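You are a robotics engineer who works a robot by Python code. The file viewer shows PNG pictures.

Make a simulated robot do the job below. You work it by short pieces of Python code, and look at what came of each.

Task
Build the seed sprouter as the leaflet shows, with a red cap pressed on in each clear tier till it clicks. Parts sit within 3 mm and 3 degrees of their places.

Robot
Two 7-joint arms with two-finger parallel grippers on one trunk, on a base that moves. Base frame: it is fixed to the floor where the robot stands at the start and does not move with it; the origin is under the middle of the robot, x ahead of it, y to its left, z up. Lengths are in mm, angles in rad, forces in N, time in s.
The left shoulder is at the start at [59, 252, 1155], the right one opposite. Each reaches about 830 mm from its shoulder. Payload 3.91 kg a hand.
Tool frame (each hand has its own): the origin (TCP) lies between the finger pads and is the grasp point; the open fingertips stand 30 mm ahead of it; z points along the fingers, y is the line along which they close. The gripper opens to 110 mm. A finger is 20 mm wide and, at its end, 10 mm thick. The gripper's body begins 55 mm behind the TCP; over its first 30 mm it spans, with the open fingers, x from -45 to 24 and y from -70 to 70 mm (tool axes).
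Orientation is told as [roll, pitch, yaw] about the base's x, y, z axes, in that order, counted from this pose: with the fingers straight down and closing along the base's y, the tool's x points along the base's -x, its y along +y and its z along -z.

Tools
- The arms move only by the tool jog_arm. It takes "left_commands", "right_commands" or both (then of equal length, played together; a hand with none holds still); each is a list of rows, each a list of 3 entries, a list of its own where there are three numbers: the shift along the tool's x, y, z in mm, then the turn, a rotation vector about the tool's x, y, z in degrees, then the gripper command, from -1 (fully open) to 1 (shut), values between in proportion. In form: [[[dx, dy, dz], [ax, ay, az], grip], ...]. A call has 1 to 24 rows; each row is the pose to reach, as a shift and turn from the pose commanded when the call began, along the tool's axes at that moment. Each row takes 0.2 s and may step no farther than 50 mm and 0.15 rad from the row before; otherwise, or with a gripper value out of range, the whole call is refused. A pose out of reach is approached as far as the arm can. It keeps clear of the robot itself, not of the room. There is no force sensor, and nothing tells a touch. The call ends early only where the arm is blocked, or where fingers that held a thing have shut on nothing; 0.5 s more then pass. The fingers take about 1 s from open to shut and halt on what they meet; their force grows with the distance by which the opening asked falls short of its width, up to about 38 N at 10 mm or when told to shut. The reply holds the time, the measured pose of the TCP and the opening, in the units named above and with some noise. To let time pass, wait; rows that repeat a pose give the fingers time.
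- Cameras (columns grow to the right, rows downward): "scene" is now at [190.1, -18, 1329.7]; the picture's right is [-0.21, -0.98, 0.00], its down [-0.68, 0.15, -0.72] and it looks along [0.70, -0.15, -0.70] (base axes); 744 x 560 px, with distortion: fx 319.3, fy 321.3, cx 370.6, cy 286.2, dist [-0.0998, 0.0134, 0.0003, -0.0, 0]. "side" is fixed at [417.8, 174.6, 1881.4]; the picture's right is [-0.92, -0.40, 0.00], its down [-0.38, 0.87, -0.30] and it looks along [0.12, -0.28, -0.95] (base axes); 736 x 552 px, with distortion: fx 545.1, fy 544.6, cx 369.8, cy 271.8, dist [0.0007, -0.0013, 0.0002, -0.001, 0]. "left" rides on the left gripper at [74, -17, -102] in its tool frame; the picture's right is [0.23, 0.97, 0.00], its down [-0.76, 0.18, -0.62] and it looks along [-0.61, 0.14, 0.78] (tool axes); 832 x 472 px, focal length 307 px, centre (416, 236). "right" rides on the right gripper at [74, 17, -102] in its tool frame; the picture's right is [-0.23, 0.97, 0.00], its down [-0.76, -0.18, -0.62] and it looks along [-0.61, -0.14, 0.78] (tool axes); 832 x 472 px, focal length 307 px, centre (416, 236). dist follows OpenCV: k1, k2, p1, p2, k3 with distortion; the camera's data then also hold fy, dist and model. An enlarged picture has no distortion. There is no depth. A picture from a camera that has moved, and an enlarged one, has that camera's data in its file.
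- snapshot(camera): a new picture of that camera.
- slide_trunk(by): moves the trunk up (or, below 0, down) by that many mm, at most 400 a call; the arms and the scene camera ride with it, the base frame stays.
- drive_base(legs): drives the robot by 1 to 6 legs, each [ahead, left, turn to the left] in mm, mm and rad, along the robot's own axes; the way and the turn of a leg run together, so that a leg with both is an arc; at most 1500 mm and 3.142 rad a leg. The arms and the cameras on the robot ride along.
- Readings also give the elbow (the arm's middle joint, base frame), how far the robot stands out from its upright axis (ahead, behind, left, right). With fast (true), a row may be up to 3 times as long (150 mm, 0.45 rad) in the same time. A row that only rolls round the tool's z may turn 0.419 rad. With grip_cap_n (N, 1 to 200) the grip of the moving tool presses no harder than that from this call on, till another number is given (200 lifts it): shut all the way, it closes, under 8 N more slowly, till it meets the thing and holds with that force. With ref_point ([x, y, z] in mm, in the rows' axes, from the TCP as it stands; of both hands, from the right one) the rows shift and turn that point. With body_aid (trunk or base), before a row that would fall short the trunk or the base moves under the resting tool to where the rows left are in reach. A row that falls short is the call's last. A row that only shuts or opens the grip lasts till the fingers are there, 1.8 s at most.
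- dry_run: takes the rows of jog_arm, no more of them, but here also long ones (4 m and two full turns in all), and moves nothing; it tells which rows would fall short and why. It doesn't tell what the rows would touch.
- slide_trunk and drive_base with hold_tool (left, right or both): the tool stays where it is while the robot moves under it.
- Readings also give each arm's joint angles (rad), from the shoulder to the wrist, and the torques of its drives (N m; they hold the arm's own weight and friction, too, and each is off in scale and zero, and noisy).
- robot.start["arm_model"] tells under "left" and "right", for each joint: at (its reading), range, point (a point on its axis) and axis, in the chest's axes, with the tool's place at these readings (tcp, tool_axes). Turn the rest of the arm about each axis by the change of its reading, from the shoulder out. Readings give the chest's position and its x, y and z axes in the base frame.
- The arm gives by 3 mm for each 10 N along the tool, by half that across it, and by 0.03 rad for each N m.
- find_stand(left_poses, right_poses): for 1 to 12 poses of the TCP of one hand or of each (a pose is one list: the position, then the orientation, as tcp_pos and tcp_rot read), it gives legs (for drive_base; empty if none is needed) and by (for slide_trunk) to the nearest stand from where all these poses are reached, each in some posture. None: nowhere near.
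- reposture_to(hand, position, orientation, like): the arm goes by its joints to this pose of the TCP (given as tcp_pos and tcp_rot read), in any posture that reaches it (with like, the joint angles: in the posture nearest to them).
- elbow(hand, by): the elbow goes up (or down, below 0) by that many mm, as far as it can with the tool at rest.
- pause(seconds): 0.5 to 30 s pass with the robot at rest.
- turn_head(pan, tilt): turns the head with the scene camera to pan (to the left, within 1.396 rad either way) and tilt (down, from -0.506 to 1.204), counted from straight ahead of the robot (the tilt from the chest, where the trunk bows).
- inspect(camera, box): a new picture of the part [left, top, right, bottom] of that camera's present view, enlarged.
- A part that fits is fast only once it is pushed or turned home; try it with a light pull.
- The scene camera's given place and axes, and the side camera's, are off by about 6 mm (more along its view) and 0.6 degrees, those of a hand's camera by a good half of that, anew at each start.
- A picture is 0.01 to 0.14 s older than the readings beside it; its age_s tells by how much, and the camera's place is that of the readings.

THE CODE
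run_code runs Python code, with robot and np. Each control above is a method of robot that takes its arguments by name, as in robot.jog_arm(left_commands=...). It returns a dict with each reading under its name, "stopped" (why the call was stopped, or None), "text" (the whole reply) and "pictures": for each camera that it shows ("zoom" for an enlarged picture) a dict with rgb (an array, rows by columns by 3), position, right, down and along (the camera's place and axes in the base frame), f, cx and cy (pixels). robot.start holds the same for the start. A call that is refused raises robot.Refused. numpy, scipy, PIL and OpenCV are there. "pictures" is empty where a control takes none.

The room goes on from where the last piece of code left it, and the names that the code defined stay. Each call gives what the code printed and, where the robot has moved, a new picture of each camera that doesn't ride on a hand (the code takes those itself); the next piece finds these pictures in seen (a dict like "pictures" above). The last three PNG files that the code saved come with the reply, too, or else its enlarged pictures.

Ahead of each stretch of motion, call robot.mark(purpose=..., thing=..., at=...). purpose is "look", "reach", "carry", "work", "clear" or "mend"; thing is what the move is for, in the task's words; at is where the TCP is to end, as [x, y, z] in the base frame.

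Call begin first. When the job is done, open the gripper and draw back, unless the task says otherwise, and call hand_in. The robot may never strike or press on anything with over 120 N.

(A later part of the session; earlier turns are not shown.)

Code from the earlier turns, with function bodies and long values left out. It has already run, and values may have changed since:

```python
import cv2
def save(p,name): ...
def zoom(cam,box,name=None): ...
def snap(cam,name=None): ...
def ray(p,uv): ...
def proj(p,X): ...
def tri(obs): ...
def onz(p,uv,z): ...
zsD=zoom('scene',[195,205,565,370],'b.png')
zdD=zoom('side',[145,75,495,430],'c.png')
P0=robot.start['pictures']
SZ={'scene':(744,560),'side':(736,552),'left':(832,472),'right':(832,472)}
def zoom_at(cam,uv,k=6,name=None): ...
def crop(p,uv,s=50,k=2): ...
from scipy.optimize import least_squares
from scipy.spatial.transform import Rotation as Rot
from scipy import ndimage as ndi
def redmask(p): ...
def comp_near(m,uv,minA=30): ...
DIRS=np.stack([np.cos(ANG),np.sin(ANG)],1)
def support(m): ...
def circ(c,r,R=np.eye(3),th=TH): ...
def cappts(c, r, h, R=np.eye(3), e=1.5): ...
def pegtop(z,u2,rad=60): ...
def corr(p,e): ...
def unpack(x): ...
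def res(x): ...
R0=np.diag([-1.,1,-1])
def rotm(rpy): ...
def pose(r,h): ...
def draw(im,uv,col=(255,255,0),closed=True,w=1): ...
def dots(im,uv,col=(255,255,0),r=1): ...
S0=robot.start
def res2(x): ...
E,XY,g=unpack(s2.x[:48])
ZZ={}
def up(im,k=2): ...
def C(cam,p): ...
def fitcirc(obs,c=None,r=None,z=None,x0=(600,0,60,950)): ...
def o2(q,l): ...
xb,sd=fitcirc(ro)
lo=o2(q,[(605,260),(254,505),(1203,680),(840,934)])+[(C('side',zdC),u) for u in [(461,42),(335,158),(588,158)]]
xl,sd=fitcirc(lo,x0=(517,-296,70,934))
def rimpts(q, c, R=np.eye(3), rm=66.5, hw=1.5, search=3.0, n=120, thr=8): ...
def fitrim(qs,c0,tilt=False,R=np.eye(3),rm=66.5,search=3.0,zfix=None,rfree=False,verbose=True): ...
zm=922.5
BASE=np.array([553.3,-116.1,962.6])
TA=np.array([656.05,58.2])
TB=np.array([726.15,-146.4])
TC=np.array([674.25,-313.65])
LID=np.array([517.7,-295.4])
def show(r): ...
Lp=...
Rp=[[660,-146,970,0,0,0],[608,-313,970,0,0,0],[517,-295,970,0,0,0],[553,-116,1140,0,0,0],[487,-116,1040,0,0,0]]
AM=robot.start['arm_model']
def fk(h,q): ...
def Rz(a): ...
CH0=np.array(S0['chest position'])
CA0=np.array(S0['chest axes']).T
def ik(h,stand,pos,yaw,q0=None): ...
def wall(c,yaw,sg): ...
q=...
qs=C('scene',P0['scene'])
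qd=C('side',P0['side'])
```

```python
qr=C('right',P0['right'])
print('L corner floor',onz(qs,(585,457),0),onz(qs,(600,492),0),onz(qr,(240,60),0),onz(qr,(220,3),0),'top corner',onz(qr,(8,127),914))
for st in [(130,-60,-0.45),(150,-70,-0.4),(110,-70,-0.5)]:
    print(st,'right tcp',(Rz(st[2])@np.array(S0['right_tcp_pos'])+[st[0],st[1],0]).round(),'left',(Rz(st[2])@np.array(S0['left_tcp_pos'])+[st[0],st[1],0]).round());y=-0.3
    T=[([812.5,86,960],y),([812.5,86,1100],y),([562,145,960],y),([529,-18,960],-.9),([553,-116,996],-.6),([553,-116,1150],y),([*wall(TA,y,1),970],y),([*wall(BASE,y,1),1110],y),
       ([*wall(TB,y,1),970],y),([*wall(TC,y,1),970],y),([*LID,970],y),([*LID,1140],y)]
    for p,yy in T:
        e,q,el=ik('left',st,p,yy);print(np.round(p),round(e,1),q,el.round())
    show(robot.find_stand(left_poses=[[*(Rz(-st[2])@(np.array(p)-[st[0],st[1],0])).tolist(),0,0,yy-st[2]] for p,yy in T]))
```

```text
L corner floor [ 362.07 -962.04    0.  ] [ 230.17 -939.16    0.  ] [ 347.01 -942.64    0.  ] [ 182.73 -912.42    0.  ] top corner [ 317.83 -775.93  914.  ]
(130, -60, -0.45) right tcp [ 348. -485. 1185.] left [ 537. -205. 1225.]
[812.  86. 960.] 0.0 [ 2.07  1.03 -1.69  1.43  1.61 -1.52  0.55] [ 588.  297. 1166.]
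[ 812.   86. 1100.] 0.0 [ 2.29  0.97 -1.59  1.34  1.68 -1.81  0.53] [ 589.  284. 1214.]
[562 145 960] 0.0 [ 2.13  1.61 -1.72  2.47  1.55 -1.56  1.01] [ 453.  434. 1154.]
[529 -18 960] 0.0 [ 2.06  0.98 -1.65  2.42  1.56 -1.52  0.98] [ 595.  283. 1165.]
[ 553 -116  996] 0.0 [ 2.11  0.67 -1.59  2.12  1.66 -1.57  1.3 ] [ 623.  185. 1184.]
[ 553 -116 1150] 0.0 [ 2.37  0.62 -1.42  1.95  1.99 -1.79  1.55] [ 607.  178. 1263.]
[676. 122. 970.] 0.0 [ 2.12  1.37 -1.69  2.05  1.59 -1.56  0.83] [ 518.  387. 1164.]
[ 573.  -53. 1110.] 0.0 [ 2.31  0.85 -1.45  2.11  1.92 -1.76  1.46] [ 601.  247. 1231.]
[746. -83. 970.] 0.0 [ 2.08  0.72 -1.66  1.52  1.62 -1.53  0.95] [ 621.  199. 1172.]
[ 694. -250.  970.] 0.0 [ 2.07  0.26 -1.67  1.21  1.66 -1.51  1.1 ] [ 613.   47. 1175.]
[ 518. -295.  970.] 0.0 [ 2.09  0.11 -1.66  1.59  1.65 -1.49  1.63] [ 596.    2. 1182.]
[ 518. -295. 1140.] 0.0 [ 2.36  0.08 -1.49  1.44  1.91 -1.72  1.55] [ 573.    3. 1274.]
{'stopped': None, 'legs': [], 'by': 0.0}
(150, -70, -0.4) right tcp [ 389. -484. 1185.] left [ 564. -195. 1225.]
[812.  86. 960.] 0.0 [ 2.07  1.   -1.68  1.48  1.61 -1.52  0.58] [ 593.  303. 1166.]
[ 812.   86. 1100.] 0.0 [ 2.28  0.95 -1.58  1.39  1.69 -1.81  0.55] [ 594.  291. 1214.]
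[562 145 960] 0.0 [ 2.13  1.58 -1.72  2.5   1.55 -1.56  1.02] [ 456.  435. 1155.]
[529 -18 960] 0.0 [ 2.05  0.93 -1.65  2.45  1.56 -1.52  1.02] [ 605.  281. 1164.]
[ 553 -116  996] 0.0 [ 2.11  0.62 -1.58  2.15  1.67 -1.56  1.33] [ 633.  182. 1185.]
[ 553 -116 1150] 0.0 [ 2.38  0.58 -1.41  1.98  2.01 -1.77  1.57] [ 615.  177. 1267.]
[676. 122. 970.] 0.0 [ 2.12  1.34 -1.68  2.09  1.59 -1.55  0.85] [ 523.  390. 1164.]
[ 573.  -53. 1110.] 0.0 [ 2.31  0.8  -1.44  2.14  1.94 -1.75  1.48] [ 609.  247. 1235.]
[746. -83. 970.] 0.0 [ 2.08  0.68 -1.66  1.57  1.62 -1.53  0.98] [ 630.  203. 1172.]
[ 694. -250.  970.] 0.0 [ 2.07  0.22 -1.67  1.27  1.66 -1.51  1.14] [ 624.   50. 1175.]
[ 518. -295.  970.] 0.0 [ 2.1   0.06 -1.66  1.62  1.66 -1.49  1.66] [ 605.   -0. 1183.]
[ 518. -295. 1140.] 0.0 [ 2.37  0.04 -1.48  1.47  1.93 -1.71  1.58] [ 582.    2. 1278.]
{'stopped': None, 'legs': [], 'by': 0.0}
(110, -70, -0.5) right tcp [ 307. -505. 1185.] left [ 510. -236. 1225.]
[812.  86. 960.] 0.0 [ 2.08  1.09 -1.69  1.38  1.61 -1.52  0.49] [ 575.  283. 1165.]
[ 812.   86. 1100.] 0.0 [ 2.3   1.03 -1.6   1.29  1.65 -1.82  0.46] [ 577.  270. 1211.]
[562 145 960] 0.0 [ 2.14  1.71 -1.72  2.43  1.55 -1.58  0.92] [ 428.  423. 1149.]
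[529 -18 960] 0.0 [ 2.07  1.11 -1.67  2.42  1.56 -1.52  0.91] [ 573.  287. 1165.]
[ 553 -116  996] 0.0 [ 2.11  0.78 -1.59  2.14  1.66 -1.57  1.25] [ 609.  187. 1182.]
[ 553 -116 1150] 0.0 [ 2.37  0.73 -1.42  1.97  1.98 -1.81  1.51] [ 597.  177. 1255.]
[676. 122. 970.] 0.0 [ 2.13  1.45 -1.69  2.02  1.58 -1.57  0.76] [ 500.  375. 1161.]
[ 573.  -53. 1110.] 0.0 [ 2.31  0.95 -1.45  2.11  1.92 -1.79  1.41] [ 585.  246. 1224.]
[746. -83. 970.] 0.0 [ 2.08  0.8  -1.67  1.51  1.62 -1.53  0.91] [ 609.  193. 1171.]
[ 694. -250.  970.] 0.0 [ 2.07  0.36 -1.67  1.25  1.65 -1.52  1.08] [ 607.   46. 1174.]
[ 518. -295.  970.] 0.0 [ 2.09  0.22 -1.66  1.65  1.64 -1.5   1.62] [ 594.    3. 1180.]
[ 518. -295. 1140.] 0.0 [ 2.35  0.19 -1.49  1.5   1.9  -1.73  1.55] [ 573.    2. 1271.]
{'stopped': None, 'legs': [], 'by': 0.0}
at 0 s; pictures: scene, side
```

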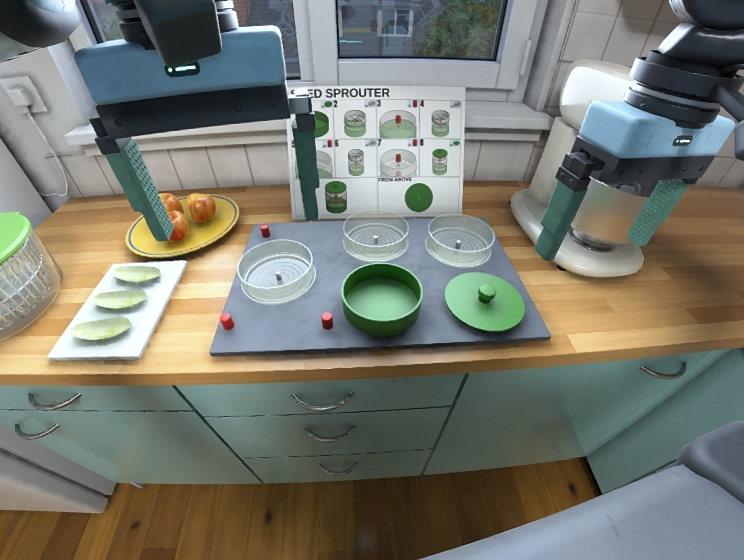

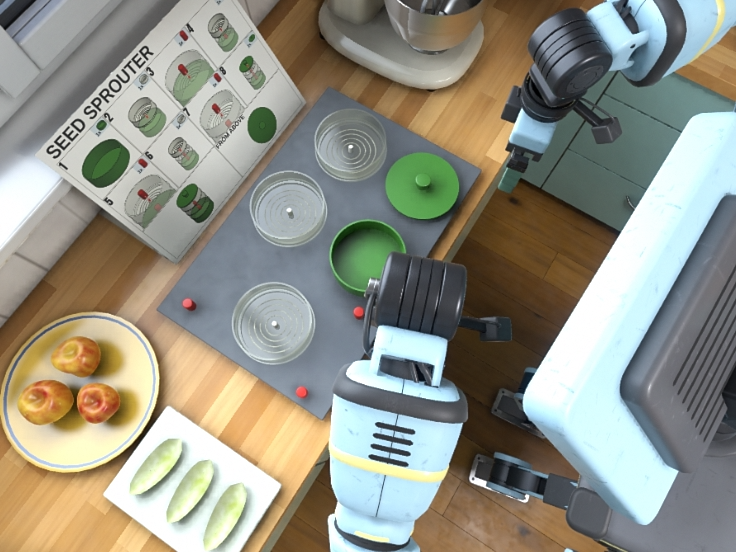

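```python
PSI=-0.3
gC=wall(TC,PSI,1)
robot.mark(purpose='reach',thing='clear tier',at=[float(gC[0]),float(gC[1]),971.0])
r=robot.drive_base(legs=[[125,-50,-0.46]]);show(r)
robot.mark(purpose='look',thing='seed sprouter',at=[float(v) for v in r['left_tcp_pos']])
r2=robot.turn_head(pan=0.5,tilt=0.77);show(r2)
hl=snap('left','a.png');print(hl['position'],hl['right'],hl['along'])
```

```text
{'stopped': None, 'clock': 1.9, 'left_tcp_pos': [515.0, -221.1, 1225.7], 'left_tcp_rot': [-0.001, 0.0, -0.454], 'left_grip_width': 110.1, 'left_joint angles': [2.471, 0.302, -1.372, 1.56, 2.033, -1.888, 1.379], 'left_joint torques': [14.84, 1.64, 9.06, -3.28, -0.09, 0.06, 0.09], 'left_elbow': [564.4, 63.9, 1306.9], 'right_tcp_pos': [325.2, -500.3, 1185.2], 'right_tcp_rot': [0.0, -0.002, -0.454], 'right_grip_width': 109.7, 'right_joint angles': [0.154, 2.293, 0.686, 2.023, 2.314, -1.508, 0.784], 'right_joint torques': [8.94, 7.28, 5.9, -4.53, -0.11, 0.0, 0.07], 'right_elbow': [28.7, -582.8, 1372.7], 'trunk travel left (down, up)': [-417.0, 97.0], 'robot x, y, heading': [107.6, -80.3, -0.454], 'stands out': [474.0, 284.0, 391.0, 569.0], 'chest position': [145.4, -92.8, 1163.1], 'chest axes': [[0.8149, -0.3972, -0.422], [0.438, 0.899, -0.0003], [0.3795, -0.1846, 0.9066]], 'head pan, tilt': [-0.211, 0.77]}
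{'stopped': None, 'clock': 3.3, 'left_tcp_pos': [515.6, -224.2, 1224.4], 'left_tcp_rot': [-0.001, 0.0, -0.454], 'left_grip_width': 110.1, 'left_joint angles': [2.471, 0.302, -1.372, 1.56, 2.033, -1.887, 1.379], 'left_joint torques': [15.24, 1.08, 9.01, -3.55, -0.03, -0.05, 0.06], 'left_elbow': [561.4, 60.8, 1306.3], 'right_tcp_pos': [326.4, -501.0, 1185.0], 'right_tcp_rot': [0.0, -0.002, -0.454], 'right_grip_width': 109.7, 'right_joint angles': [0.154, 2.293, 0.686, 2.023, 2.314, -1.508, 0.784], 'right_joint torques': [9.33, 6.46, 5.84, -4.58, -0.05, 0.01, 0.01], 'right_elbow': [28.7, -582.8, 1372.7], 'trunk travel left (down, up)': [-417.0, 97.0], 'robot x, y, heading': [107.9, -80.6, -0.454], 'stands out': [475.0, 284.0, 391.0, 569.0], 'chest position': [147.6, -93.9, 1163.5], 'chest axes': [[0.8145, -0.3973, -0.4228], [0.4384, 0.8988, 0.0], [0.38, -0.1854, 0.9062]], 'head pan, tilt': [0.499, 0.77]}
[ 441.1 -207.1 1326.2] [0.22 0.97 0.  ] [ 0.61 -0.14 -0.78]
at 3 s; pictures: scene, side, a.png
```

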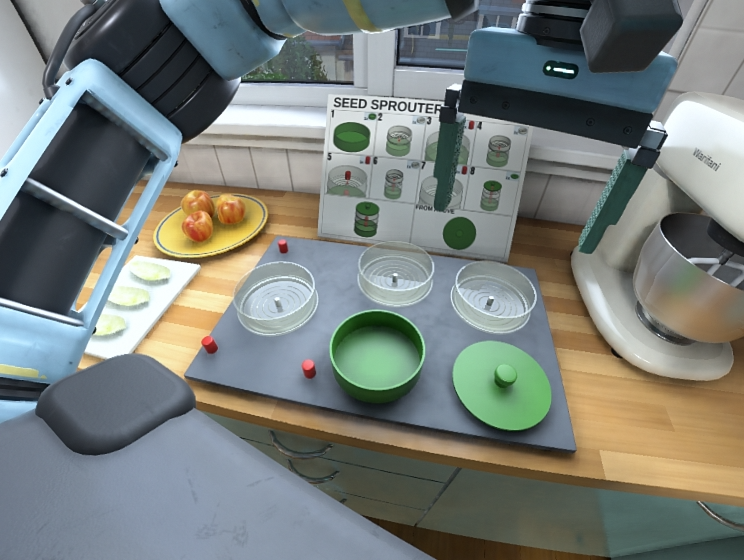

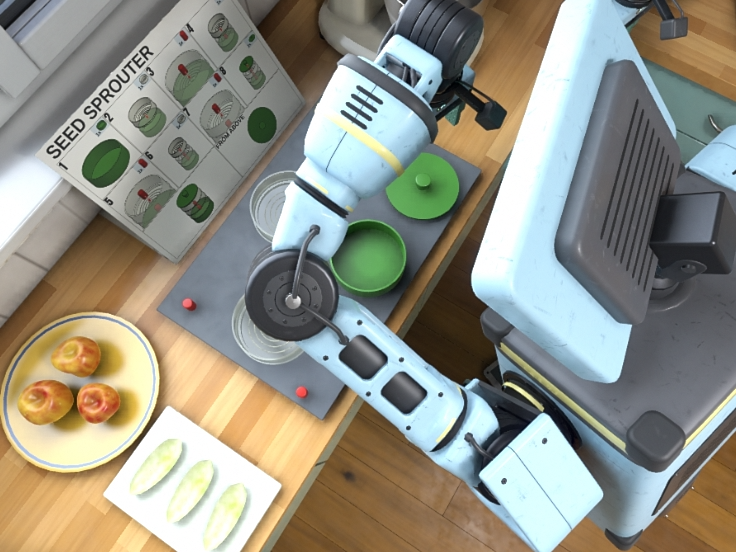

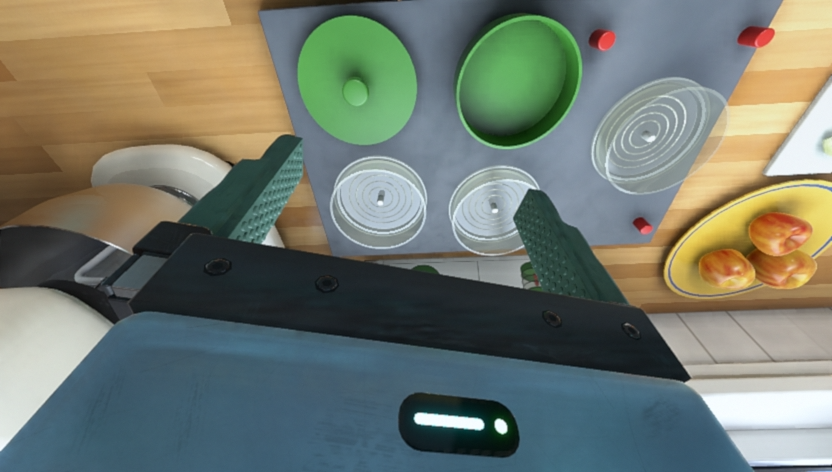

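```python
RIM={'base':BASE.copy(),'A':np.r_[TA,968.55],'B':np.r_[TB,968.6],'C':np.r_[TC,968.65]}
def zoom_pts(cam,p,X,m=8):
    uv=proj(C(cam,p),X);W,H=SZ[cam]
    l,t=np.clip(uv.min(0)-m,0,[W-20,H-20]);rr,b=np.clip(uv.max(0)+m,20,[W,H])
    return zoom(cam,[int(l),int(t),int(rr),int(b)])
def shift(q,d,w,about):
    Rw=Rot.from_rotvec(w).as_matrix();q=dict(q);q['position']=about+Rw@(q['position']-about)+d
    for k in('right','down','along'):q[k]=Rw@q[k]
    return q
def locate(cam,names,srot=0.003,about=None):
    p=snap(cam);about=C(cam,p)['position'] if about is None else about
    qs_={n:C(cam,zoom_pts(cam,p,circ(RIM[n],70))) for n in names};x=np.zeros(6)
    for it in range(3):
        obs={n:rimpts(shift(q,x[:3],x[3:],about),RIM[n],search=4 if it==0 else 1.2) for n,q in qs_.items()}
        DD={n:np.array([ray(qs_[n],u)[1] for u in obs[n]]) for n in names if len(obs[n])>5}
        def f(x):
            out=[x[3:]/srot*0.3,x[:3]/30]
            for n,D in DD.items():
                o=shift(qs_[n],x[:3],x[3:],about)['position'];D=D@Rot.from_rotvec(x[3:]).as_matrix().T
                X=o+D*((RIM[n][2]-o[2])/D[:,2])[:,None];out.append(np.linalg.norm(X-RIM[n],axis=1)-66.5)
            return np.concatenate(out)
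        s=least_squares(f,x,loss='cauchy',f_scale=0.6 if it==0 else .25,x_scale=[1,1,1,.003,.003,.003]);x=s.x
    print(cam,'shift',x[:3],'rot deg',np.degrees(x[3:]),{n:len(o) for n,o in obs.items()},np.median(abs(s.fun)).round(2))
    return x,p
x,p=locate('left',['base','A','B','C'])
x2,p2=locate('scene',['base','A','B','C'])
# tool pose from the hand camera's given pose
def axes(p): 
    U,_,Vt=np.linalg.svd(np.stack([p['right'],p['down'],p['along']],1));return U@Vt
for pp,rr in [(P0['left'],S0),(p,r2)]:
    t,R=pose(rr,'left');print(R.T@(pp['position']-t),(R.T@axes(pp)).T.ravel()*1000)
print(r2['text'])
```

```text
left shift [ 1.09 -0.99  0.16] rot deg [0.   0.09 0.03] {'base': 89, 'A': 117, 'B': 90, 'C': 120} 0.0
scene shift [-0.01 -0.48 -0.65] rot deg [ 0.02 -0.07  0.01] {'base': 112, 'A': 117, 'B': 118, 'C': 120} 0.0
[  73.6   -18.9  -100.95] [ 227.8   973.71    1.65 -761.45  179.19 -622.96 -606.88  140.66  782.25]
[  74.45  -17.41 -101.78] [ 227.73  973.72   -1.49 -761.48  177.14 -623.51 -606.86  143.13  781.81]
clock: 3.3
left_tcp_pos: [515.6, -224.2, 1224.4]
left_tcp_rot: [-0.001, 0.0, -0.454]
left_grip_width: 110.1
left_joint angles: [2.471, 0.302, -1.372, 1.56, 2.033, -1.887, 1.379]
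left_joint torques: [15.24, 1.08, 9.01, -3.55, -0.03, -0.05, 0.06]
left_elbow: [561.4, 60.8, 1306.3]
right_tcp_pos: [326.4, -501.0, 1185.0]
right_tcp_rot: [0.0, -0.002, -0.454]
right_grip_width: 109.7
right_joint angles: [0.154, 2.293, 0.686, 2.023, 2.314, -1.508, 0.784]
right_joint torques: [9.33, 6.46, 5.84, -4.58, -0.05, 0.01, 0.01]
right_elbow: [28.7, -582.8, 1372.7]
trunk travel left (down, up): [-417.0, 97.0]
robot x, y, heading: [107.9, -80.6, -0.454]
stands out: [475.0, 284.0, 391.0, 569.0]
chest position: [147.6, -93.9, 1163.5]
chest axes: [[0.8145, -0.3973, -0.4228], [0.4384, 0.8988, 0.0], [0.38, -0.1854, 0.9062]]
head pan, tilt: [0.499, 0.77]
at 3 s; pictures: 121_zoom.png, 122_zoom.png, 123_zoom.png
```

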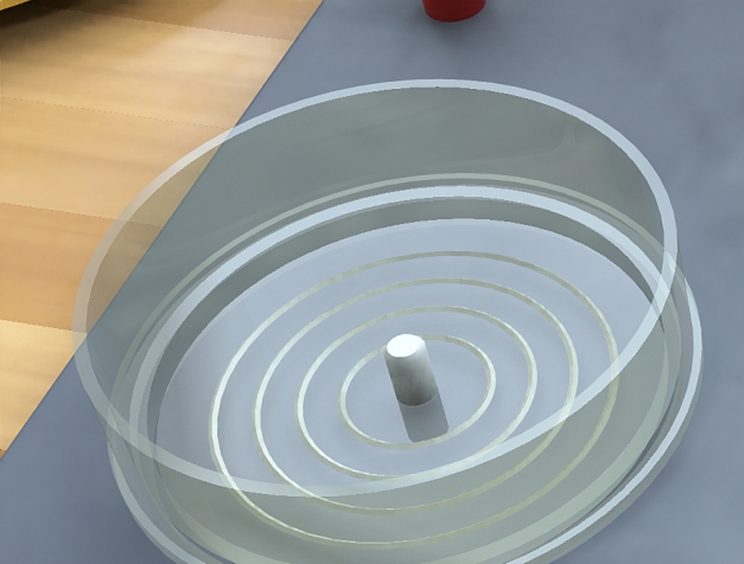

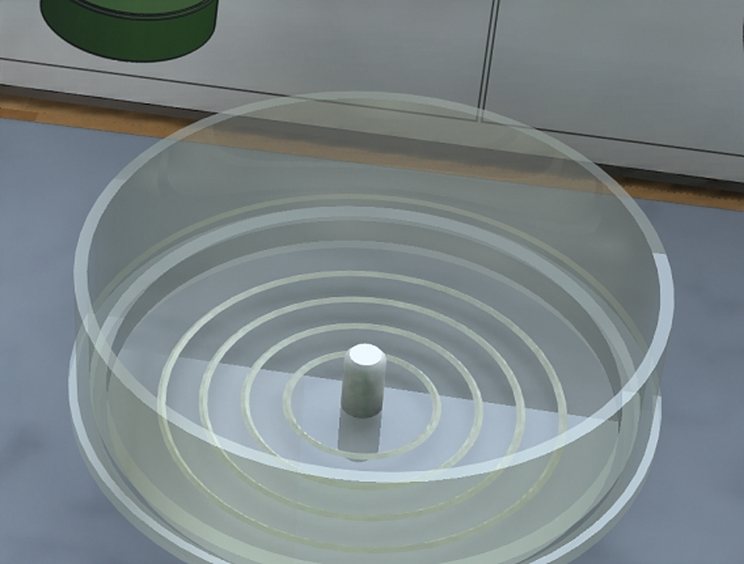

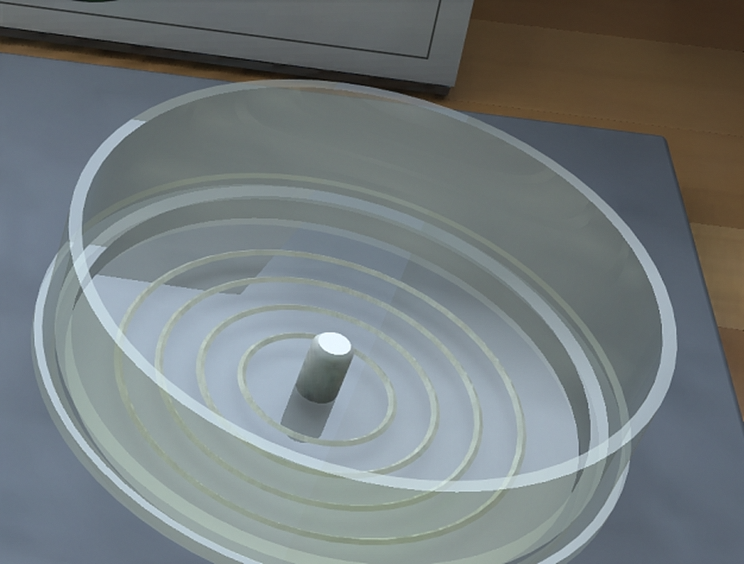

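```python
MA=np.array([[0.2275,0.9738,0],[-0.7622,0.1781,-0.6223],[-0.606,0.1416,0.7828]]).T
U,_,Vt=np.linalg.svd(MA);MA=U@Vt;MP=np.array([74,-17.2,-102.])
E['left']=E['left'].copy();E['left'][:3]+=MA.T@np.array([-0.6,-1.05,0.6])
def toolpose(p):
    R=axes(p)@MA.T;return p['position']-R@MP,R
def rpy(R): return Rot.from_matrix(R@R0.T).as_euler('xyz')
def G(w): return float(1-2*w/110)
def RY(y): return Rz(y)@R0
cmd=list(toolpose(p));grip=[-1.0];LOG=[]
def curve(P,blend):
    P=[np.array(a,float) for a in P];out=[P[0]]
    for i in range(1,len(P)-1):
        a,b,c=P[i-1:i+2];la=np.linalg.norm(b-a);lc=np.linalg.norm(c-b)
        bl=blend[i-1] if isinstance(blend,list) else blend;b1,b2=(bl if isinstance(bl,tuple) else (bl,bl))
        s0=b+(a-b)/la*min(b1,la*(1 if i==1 else .5));s1=b+(c-b)/lc*min(b2,lc*(1 if i==len(P)-2 else .5))
        out+=[(1-t)**2*s0+2*t*(1-t)*b+t*t*s1 for t in np.linspace(0,1,30)]
    out.append(P[-1]);out=np.array(out);s=np.r_[0,np.cumsum(np.linalg.norm(np.diff(out,axis=0),axis=1))]
    return out,s
def plan(W,R1=None,blend=60,vmax=42,n=None,rf=(0,1)):
    R1=cmd[1] if R1 is None else R1
    pts,s=curve([cmd[0]]+list(W),blend);L=s[-1];w=Rot.from_matrix(cmd[1].T@R1).as_rotvec()
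    if n is None: n=int(np.clip(np.ceil(max(1.5*L/vmax,2.0*np.linalg.norm(w)/0.13/(rf[1]-rf[0]),2)),2,24))
    out=[]
    for k in range(1,n+1):
        t=k/n;u=t*t*(3-2*t);v=np.clip((u-rf[0])/(rf[1]-rf[0]),0,1)
        out.append((np.array([np.interp(u*L,s,pts[:,i]) for i in range(3)]),cmd[1]@Rot.from_rotvec(w*v).as_matrix()))
    return out
def rows_of(poses,g):
    gs=g if isinstance(g,list) else [g]*len(poses)
    return [[(cmd[1].T@(a-cmd[0])).round(3).tolist(),np.degrees(Rot.from_matrix(cmd[1].T@R).as_rotvec()).round(4).tolist(),float(gg)] for (a,R),gg in zip(poses,gs)]
def run(poses,g=None,dry=True,**kw):
    g=grip[0] if g is None else g;rows=rows_of(poses,g)
    if dry:
        d=robot.dry_run(left_commands=rows)
        if 'every row is in reach' not in d['text']: print('DRY:',d['text']);raise RuntimeError('not in reach')
    r=robot.jog_arm(left_commands=rows,**kw)
    cmd[0],cmd[1]=poses[-1][0].copy(),poses[-1][1].copy();grip[0]=rows[-1][2]
    p=snap('left');t,R=toolpose(p);LOG.append((cmd[0].copy(),cmd[1].copy(),t,R,{k:v for k,v in r.items() if k!='pictures'}))
    print('t',r['clock'],'cmd',cmd[0],'cam-cmd',t-cmd[0],'read-cmd',np.array(r['left_tcp_pos'])-cmd[0],'rpy',np.degrees(rpy(R)),'w',r['left_grip_width'],'\n   q',r['left_joint angles'],'tau',r['left_joint torques'],'elbow',r['left_elbow'],'trunk',r['trunk travel left (down, up)'])
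    if r['stopped']: print('STOPPED',r['text']);raise RuntimeError(r['stopped'])
    return r,p
def hold(n=1): return [(cmd[0].copy(),cmd[1].copy())]*n
def mark(pu,th,at): robot.mark(purpose=pu,thing=th,at=[round(float(v),1) for v in at])
tgt=np.r_[gC,971.0]
mark('reach','clear tier',tgt)
r,p=run(plan([[*gC,1090],tgt],RY(PSI),blend=[(200,75)],rf=(0,0.8)),G(28))
save(p,'a.png')
x,p=locate('left',['C','B'])
```

```text
t 6.2 cmd [ 693.84 -250.31  971.  ] cam-cmd [0.39 0.63 0.77] read-cmd [-0.74 -0.19  0.8 ] rpy [ -0.09   0.01 -17.04] w 27.9 
   q [2.096, 0.293, -1.709, 1.194, 1.695, -1.497, 1.045] tau [19.49, 0.22, 9.45, -1.76, -0.08, 0.03, 0.06] elbow [596.3, 42.5, 1178.1] trunk [-417.0, 97.0]
left shift [ 0.65 -0.2  -0.28] rot deg [-0.03  0.14 -0.02] {'C': 64, 'B': 77} 0.01
at 6 s; pictures: scene, side, a.png
```

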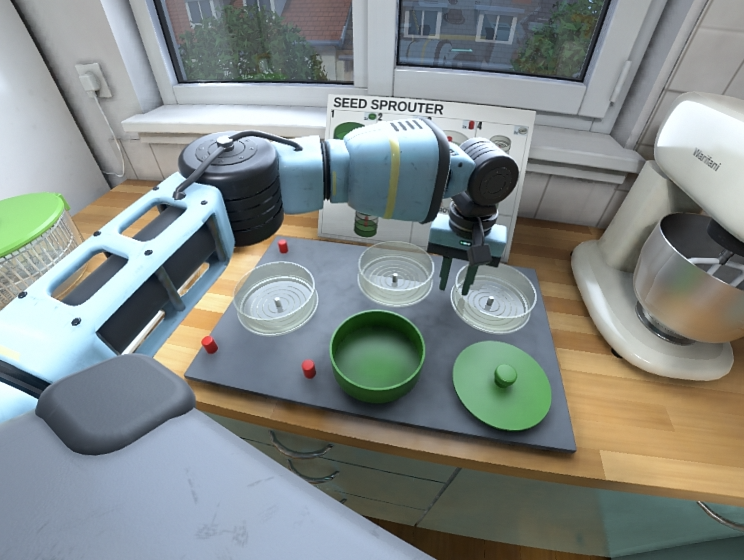

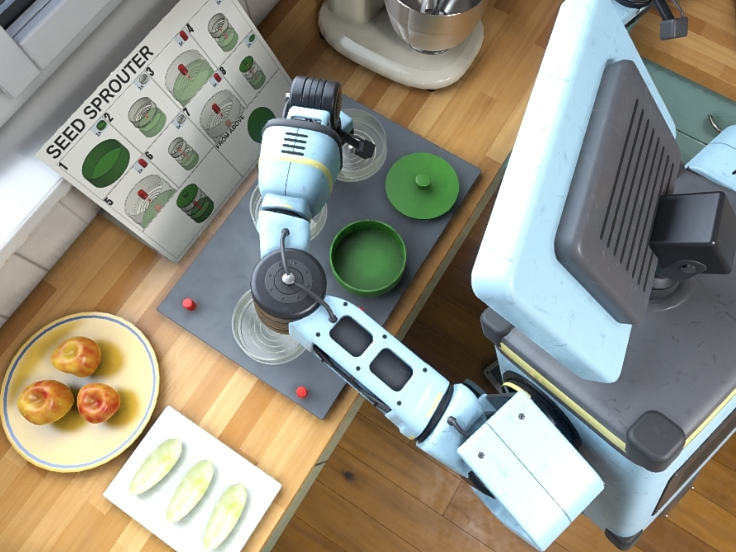

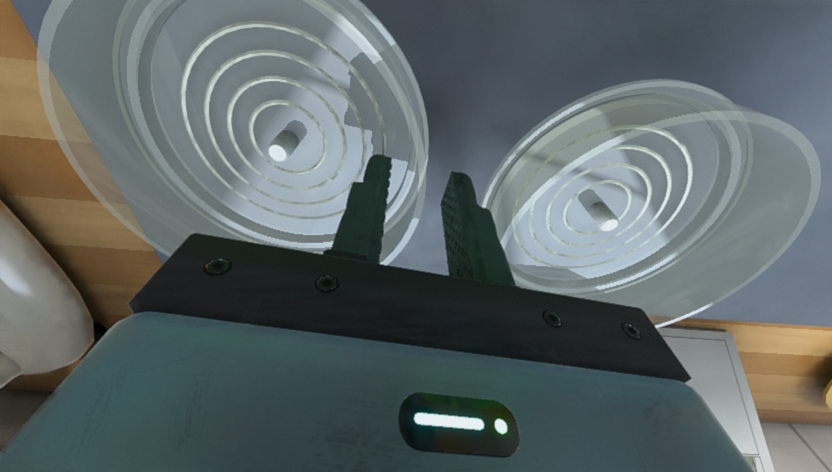

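```python
r,p=run(hold(),1.0,dry=False)
t,R=toolpose(p)
def rimfit(cam,p,c0,**kw):
    q=C(cam,zoom_pts(cam,p,circ(c0,70)));return fitrim([q],c0,**kw)
c,Rt=rimfit('left',p,RIM['C'],tilt=True);inh=R.T@(c-t);print('in hand',inh)
assert 0.0<=r['left_grip_width']<6
tg=np.r_[BASE[:2],BASE[2]+46+10]-cmd[1]@inh
mark('carry','clear tier',tg-[0,0,18])
r,p=run(plan([[*cmd[0][:2],1045],[*tg[:2],1045],tg],blend=[(35,45),(50,20)],vmax=34))
save(p,'a.png');t,R=toolpose(p)
c,Rt=rimfit('left',p,t+R@inh,tilt=True);print('in hand',R.T@(c-t))
ps=snap('scene');c2,_=rimfit('scene',ps,c,tilt=True);cb,_=rimfit('scene',ps,BASE)
save(zoom_pts('scene',ps,np.vstack([circ(c,75),circ(BASE-[0,0,40],70)])),'b.png')
```

```text
t 6.7 cmd [ 693.84 -250.31  971.  ] cam-cmd [0.23 0.46 0.49] read-cmd [-0.84 -0.29  0.6 ] rpy [ -0.07  -0.01 -17.03] w 1.9 
   q [2.096, 0.293, -1.709, 1.194, 1.693, -1.497, 1.045] tau [20.34, -0.04, 9.29, -1.73, -0.11, -0.16, 0.1] elbow [596.3, 42.5, 1178.1] trunk [-417.0, 97.0]
rim [ 674.62 -313.05  968.91] r 66.5 tilt [ 0.01 -0.11] n [52] mad 0.01
in hand [  0.09 -66.13   2.66]
t 9.8 cmd [ 572.93  -52.95 1021.26] cam-cmd [ 0.19  0.58 -1.02] read-cmd [-0.23  0.25  0.54] rpy [  0.06   0.06 -17.01] w 1.8 
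   q [2.258, 0.939, -1.674, 2.171, 1.751, -1.571, 1.379] tau [12.77, -1.37, 9.84, -2.31, -0.09, 0.12, 0.0] elbow [575.7, 255.3, 1208.5] trunk [-417.0, 97.0]
rim [ 554.05 -115.74 1017.54] r 66.5 tilt [ 0.15 -0.09] n [54] mad 0.01
in hand [ -0.31 -66.18   2.63]
rim [ 553.49 -115.42 1020.6 ] r 66.5 tilt [0.13 0.1 ] n [95] mad 0.01
rim [ 553.15 -115.91  962.54] r 66.5 tilt [0. 0.] n [86] mad 0.01
at 10 s; pictures: scene, side, a.png, b.png
```

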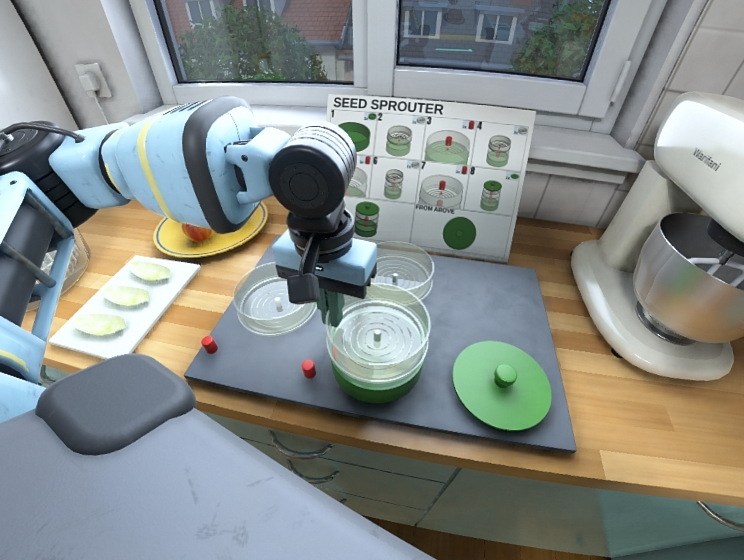

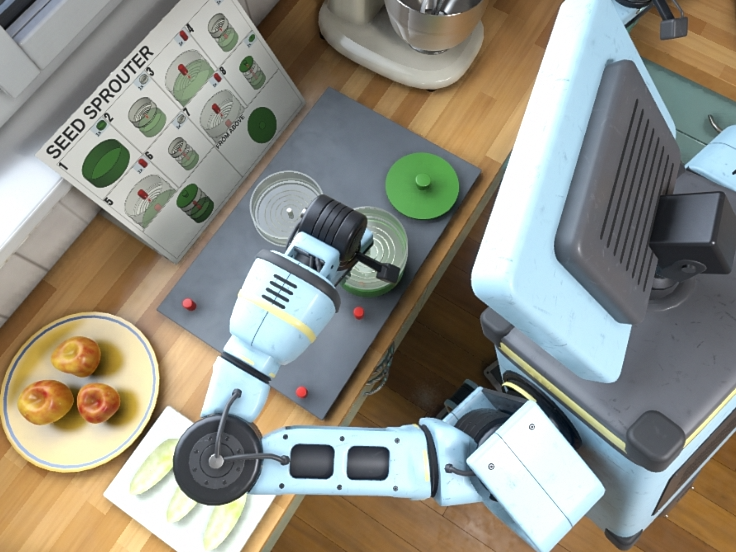

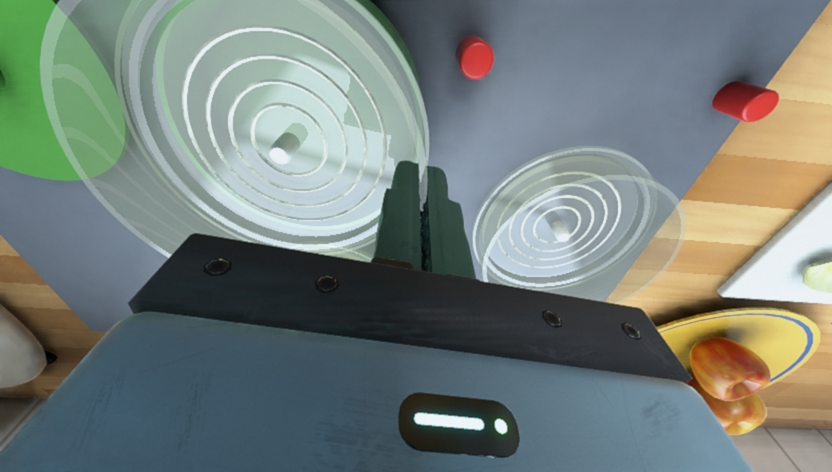

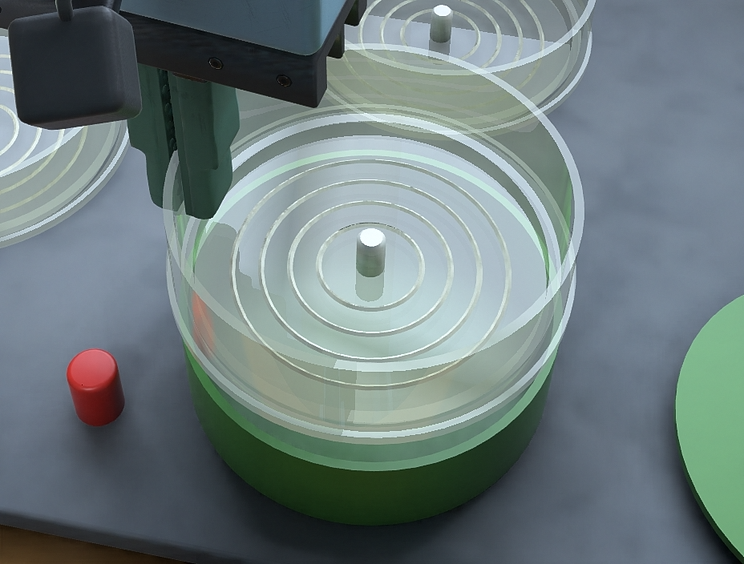

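```python
x,_=locate('left',['A'],srot=0.001)
d=np.r_[cb[:2]-c2[:2],cb[2]+38-c2[2]-0.5];print(d)
mark('carry','clear tier',cmd[0]+d)
r,p=run(plan([cmd[0]+[d[0],d[1],-5],cmd[0]+d],blend=3,n=5))
t,R=toolpose(p);c,Rt=rimfit('left',p,t+R@inh,tilt=True);print('in hand',R.T@(c-t))
ps=snap('scene');c2,_=rimfit('scene',ps,cb+[0,0,38],tilt=True)
save(zoom_pts('scene',ps,np.vstack([circ(c,75),circ(BASE-[0,0,40],70)])),'b.png')
```

```text
left shift [-0.25 -0.    2.51] rot deg [-0.01  0.04  0.  ] {'A': 79} 0.01
[ -0.34  -0.49 -20.57]
t 11.0 cmd [ 572.59  -53.44 1000.69] cam-cmd [ 0.95 -0.32  1.97] read-cmd [-0.69  1.24  3.61] rpy [ -0.07   0.01 -17.05] w 1.8 
   q [2.246, 0.939, -1.721, 2.18, 1.712, -1.525, 1.384] tau [11.32, -1.77, 8.82, -1.39, 0.04, 0.04, 0.12] elbow [580.0, 257.6, 1202.4] trunk [-417.0, 97.0]
rim [ 554.43 -117.15 1000.02] r 66.5 tilt [-0.05 -0.07] n [54] mad 0.01
in hand [ -0.32 -66.21   2.72]
rim [ 552.76 -116.09 1001.31] r 66.5 tilt [0.07 0.14] n [97] mad 0.01
at 11 s; pictures: scene, side, b.png
```

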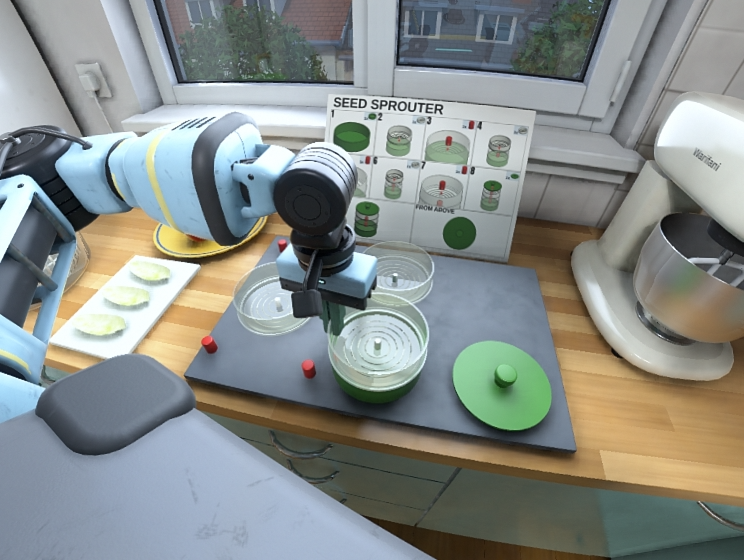

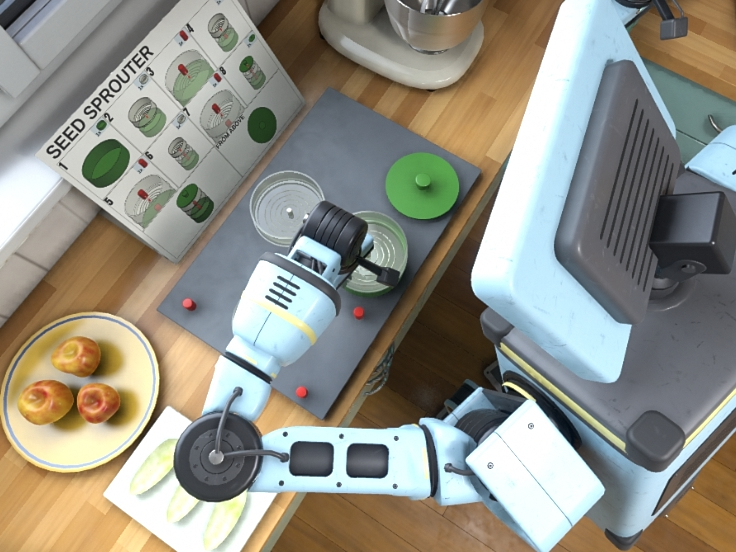

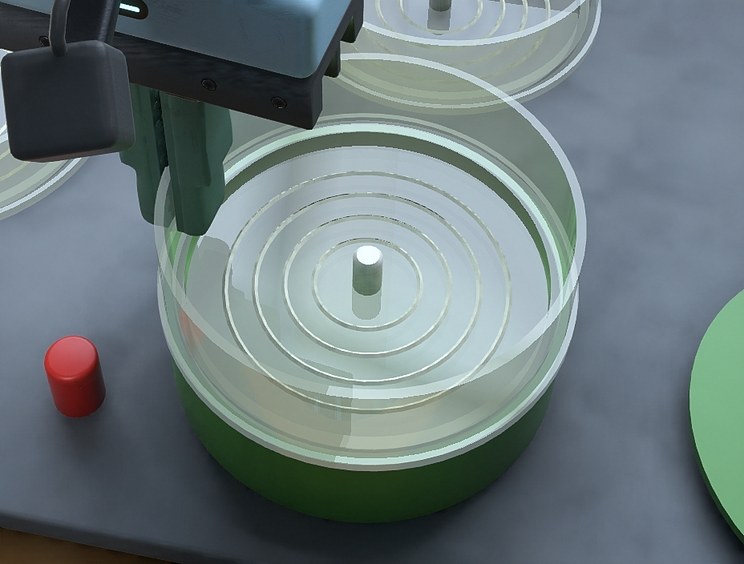

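```python
print(p2['position'],ps['position'],p2['along']*1e3,ps['along']*1e3)
x,_=locate('scene',['A','B'],srot=0.0005)
for n in 'AB': rimfit('scene',ps,RIM[n])
x,_=locate('left',['A'],srot=0.001)
save(zoom_pts('scene',ps,[[480,-70,975],[480,-160,940]]),'a.png')
```

```text
[ 290.7 -118.5 1329.7] [ 290.7 -118.5 1329.5] [ 717.    32.1 -696.4] [ 717.    32.1 -696.3]
scene shift [ 0.36 -0.41 -0.39] rot deg [ 0.   -0.02  0.01] {'A': 68, 'B': 93} 0.01
rim [656.27  59.   968.04] r 66.5 tilt [ 0. -0.] n [70] mad 0.02
rim [ 725.76 -146.14  968.69] r 66.5 tilt [-0.  0.] n [92] mad 0.0
left shift [-1.26  0.58  0.69] rot deg [0.01 0.02 0.  ] {'A': 69} 0.04
at 11 s; pictures: a.png
```

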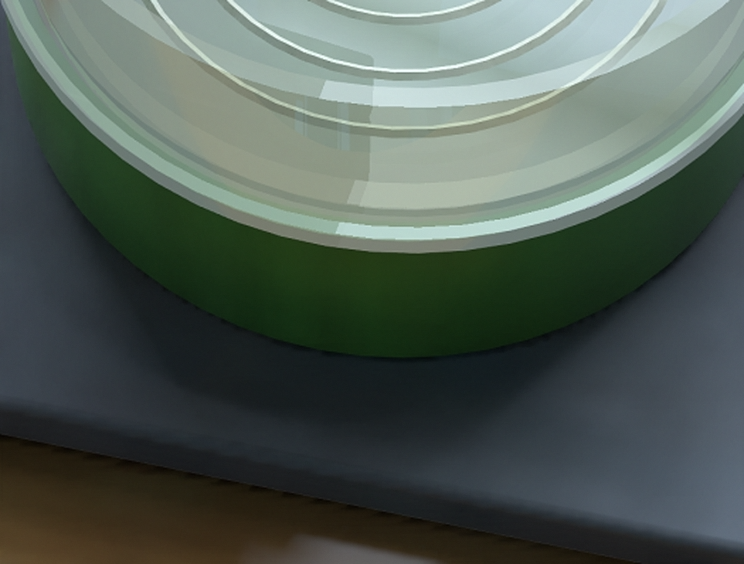

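```python
mark('clear','clear tier',cmd[0])
r,p=run(hold(),G(32),dry=False)
cM=XY['capM'].copy();tg=np.r_[cM,959.0]
mark('reach','red cap',tg)
r,p=run(plan([[*cmd[0][:2],1050],[*cM,1050],tg],RY(-1.0),blend=[(20,28),(28,25)],n=15,rf=(0.1,0.68)))
save(p,'a.png');t,R=toolpose(p)
def capfit(cam,p,c0,R=np.eye(3),zfix=True,mask=None):
    z=zoom_pts(cam,p,cappts(c0,14,24,R));q=C(cam,z)
    m,_,A=comp_near(redmask(z),proj(q,np.array(c0)+12*R[:,2])[0],300);sp=support(m)
    f=lambda x:np.r_[((proj(q,cappts(x,8.97,24.1,R))@DIRS.T).max(0)-sp),(x[2]-c0[2])*(100 if zfix else 0.01)]
    s=least_squares(f,np.array(c0,float),loss='soft_l1',f_scale=1.5);print(cam,'cap',s.x,'res',np.abs(s.fun).max().round(1));return s.x,q
cc,q=capfit('left',p,[*cM,zm],zfix=False);print('in tool',R.T@(cc-t))
ps=snap('scene');T1,_=rimfit('scene',ps,cb+[0,0,38],tilt=True)
```

```text
t 11.8 cmd [ 572.59  -53.44 1000.69] cam-cmd [-0.3   1.12  0.14] read-cmd [-0.99  2.24  0.01] rpy [ -0.15   0.02 -17.07] w 31.8 
   q [2.243, 0.939, -1.723, 2.182, 1.707, -1.522, 1.386] tau [12.61, -0.92, 9.48, -1.67, 0.0, -0.03, 0.05] elbow [580.0, 257.6, 1202.4] trunk [-417.0, 97.0]
t 15.3 cmd [528.75 -18.23 959.  ] cam-cmd [-0.67  0.11  0.47] read-cmd [0.45 0.33 0.4 ] rpy [ -0.1    0.16 -57.38] w 31.8 
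   q [2.121, 1.052, -1.717, 2.384, 1.578, -1.497, 0.78] tau [11.35, -0.18, 8.73, -0.69, 0.03, -0.11, 0.07] elbow [564.0, 288.0, 1171.1] trunk [-417.0, 97.0]
left cap [527.   -18.13 922.25] res 2.6
in tool [ 0.46 -0.85 37.22]
rim [ 553.25 -116.31 1000.7 ] r 66.5 tilt [-0.03  0.05] n [99] mad 0.0
at 15 s; pictures: scene, side, a.png
```

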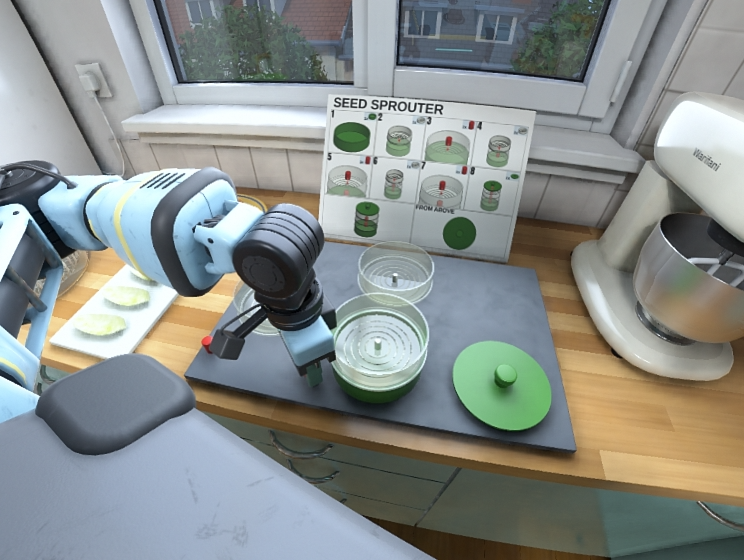

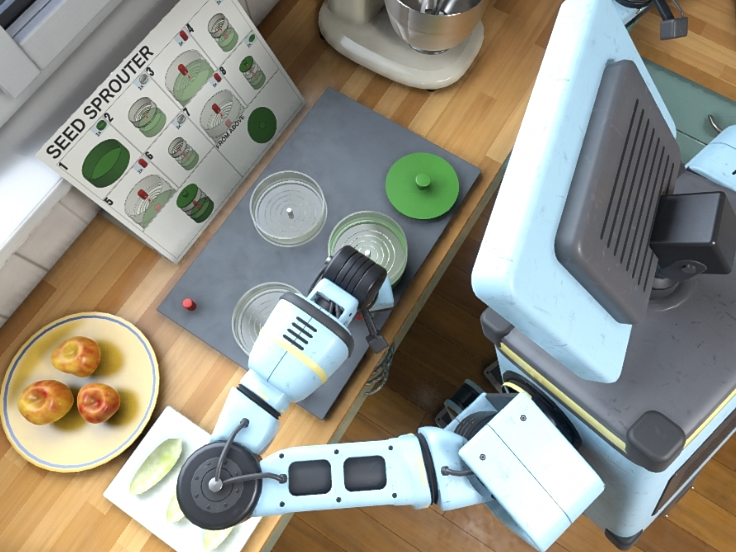

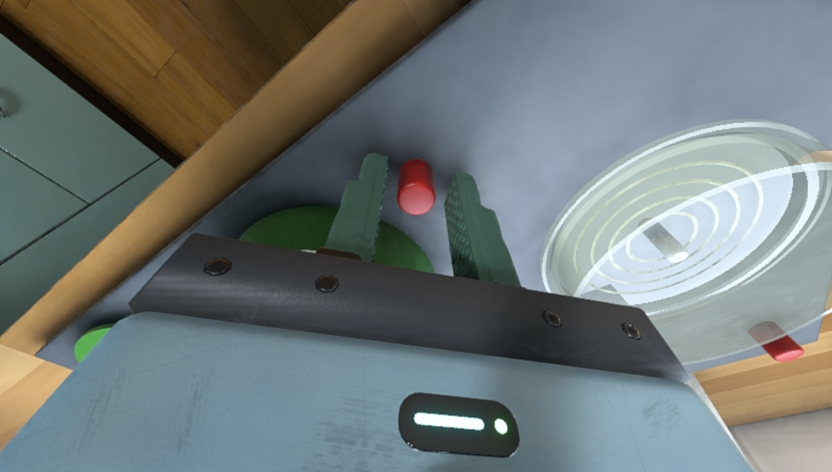

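```python
cA_,_=rimfit('left',p,RIM['A']);cc,q=capfit('left',p,[*cM,cA_[2]-46.05]);cin0=R.T@(cc-t);print('in tool',cin0)
r,p=run(hold(),1.0,dry=False);t,R=toolpose(p)
cc,q=capfit('left',p,t+R@cin0,R);cin=R.T@(cc-t);print('in tool',cin)
assert 13<r['left_grip_width']<19
pegz=T1[2]-26.1
tg=np.r_[T1[:2],pegz+5]-RY(PSI)@cin
mark('carry','red cap',tg)
r,p=run(plan([[*cmd[0][:2],1062],[*tg[:2],1062],tg],RY(PSI),blend=[(25,35),(45,35)],n=15,rf=(0.38,0.9)))
t,R=toolpose(p);save(p,'a.png')
cc,q=capfit('left',p,t+R@cin,R);print('in tool',R.T@(cc-t))
c,_=rimfit('left',p,T1);rimfit('left',p,T1,tilt=True);print('cap minus peg top',cc-c+[0,0,26.1])
ps=snap('scene');z=zoom_pts('scene',ps,cappts([*T1[:2],pegz-20],30,60));save(z,'b.png')
```

```text
rim [654.37  58.1  968.53] r 66.5 tilt [-0. -0.] n [49] mad 0.02
left cap [526.91 -18.06 922.48] res 2.5
in tool [ 0.58 -0.89 37.  ]
t 15.8 cmd [528.75 -18.23 959.  ] cam-cmd [-0.64  0.11  0.58] read-cmd [0.45 0.33 0.4 ] rpy [ -0.09   0.15 -57.38] w 16.1 
   q [2.121, 1.052, -1.717, 2.384, 1.578, -1.497, 0.78] tau [10.92, -0.72, 8.67, -0.87, 0.0, -0.07, 0.06] elbow [564.0, 288.0, 1171.1] trunk [-417.0, 97.0]
left cap [535.78 -24.76 922.59] res 28.2
in tool [-9.83  2.94 36.96]
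t 19.3 cmd [ 543.   -116.22 1016.57] cam-cmd [ 0.31  0.37 -0.04] read-cmd [0.1  1.92 0.83] rpy [  0.01   0.21 -17.36] w 16.2 
   q [2.278, 0.724, -1.71, 2.121, 1.768, -1.501, 1.527] tau [14.35, -1.16, 9.78, -2.4, 0.08, -0.16, 0.01] elbow [594.6, 189.0, 1223.0] trunk [-417.0, 97.0]
left cap [ 560.79 -116.11  979.53] res 17.7
in tool [-16.9    4.96  36.94]
rim [ 553.62 -117.   1000.2 ] r 66.5 tilt [-0. -0.] n [80] mad 0.01
rim [ 553.62 -116.97 1000.21] r 66.5 tilt [-0.08 -0.05] n [80] mad 0.01
cap minus peg top [7.17 0.89 5.43]
at 19 s; pictures: scene, side, a.png, b.png
```

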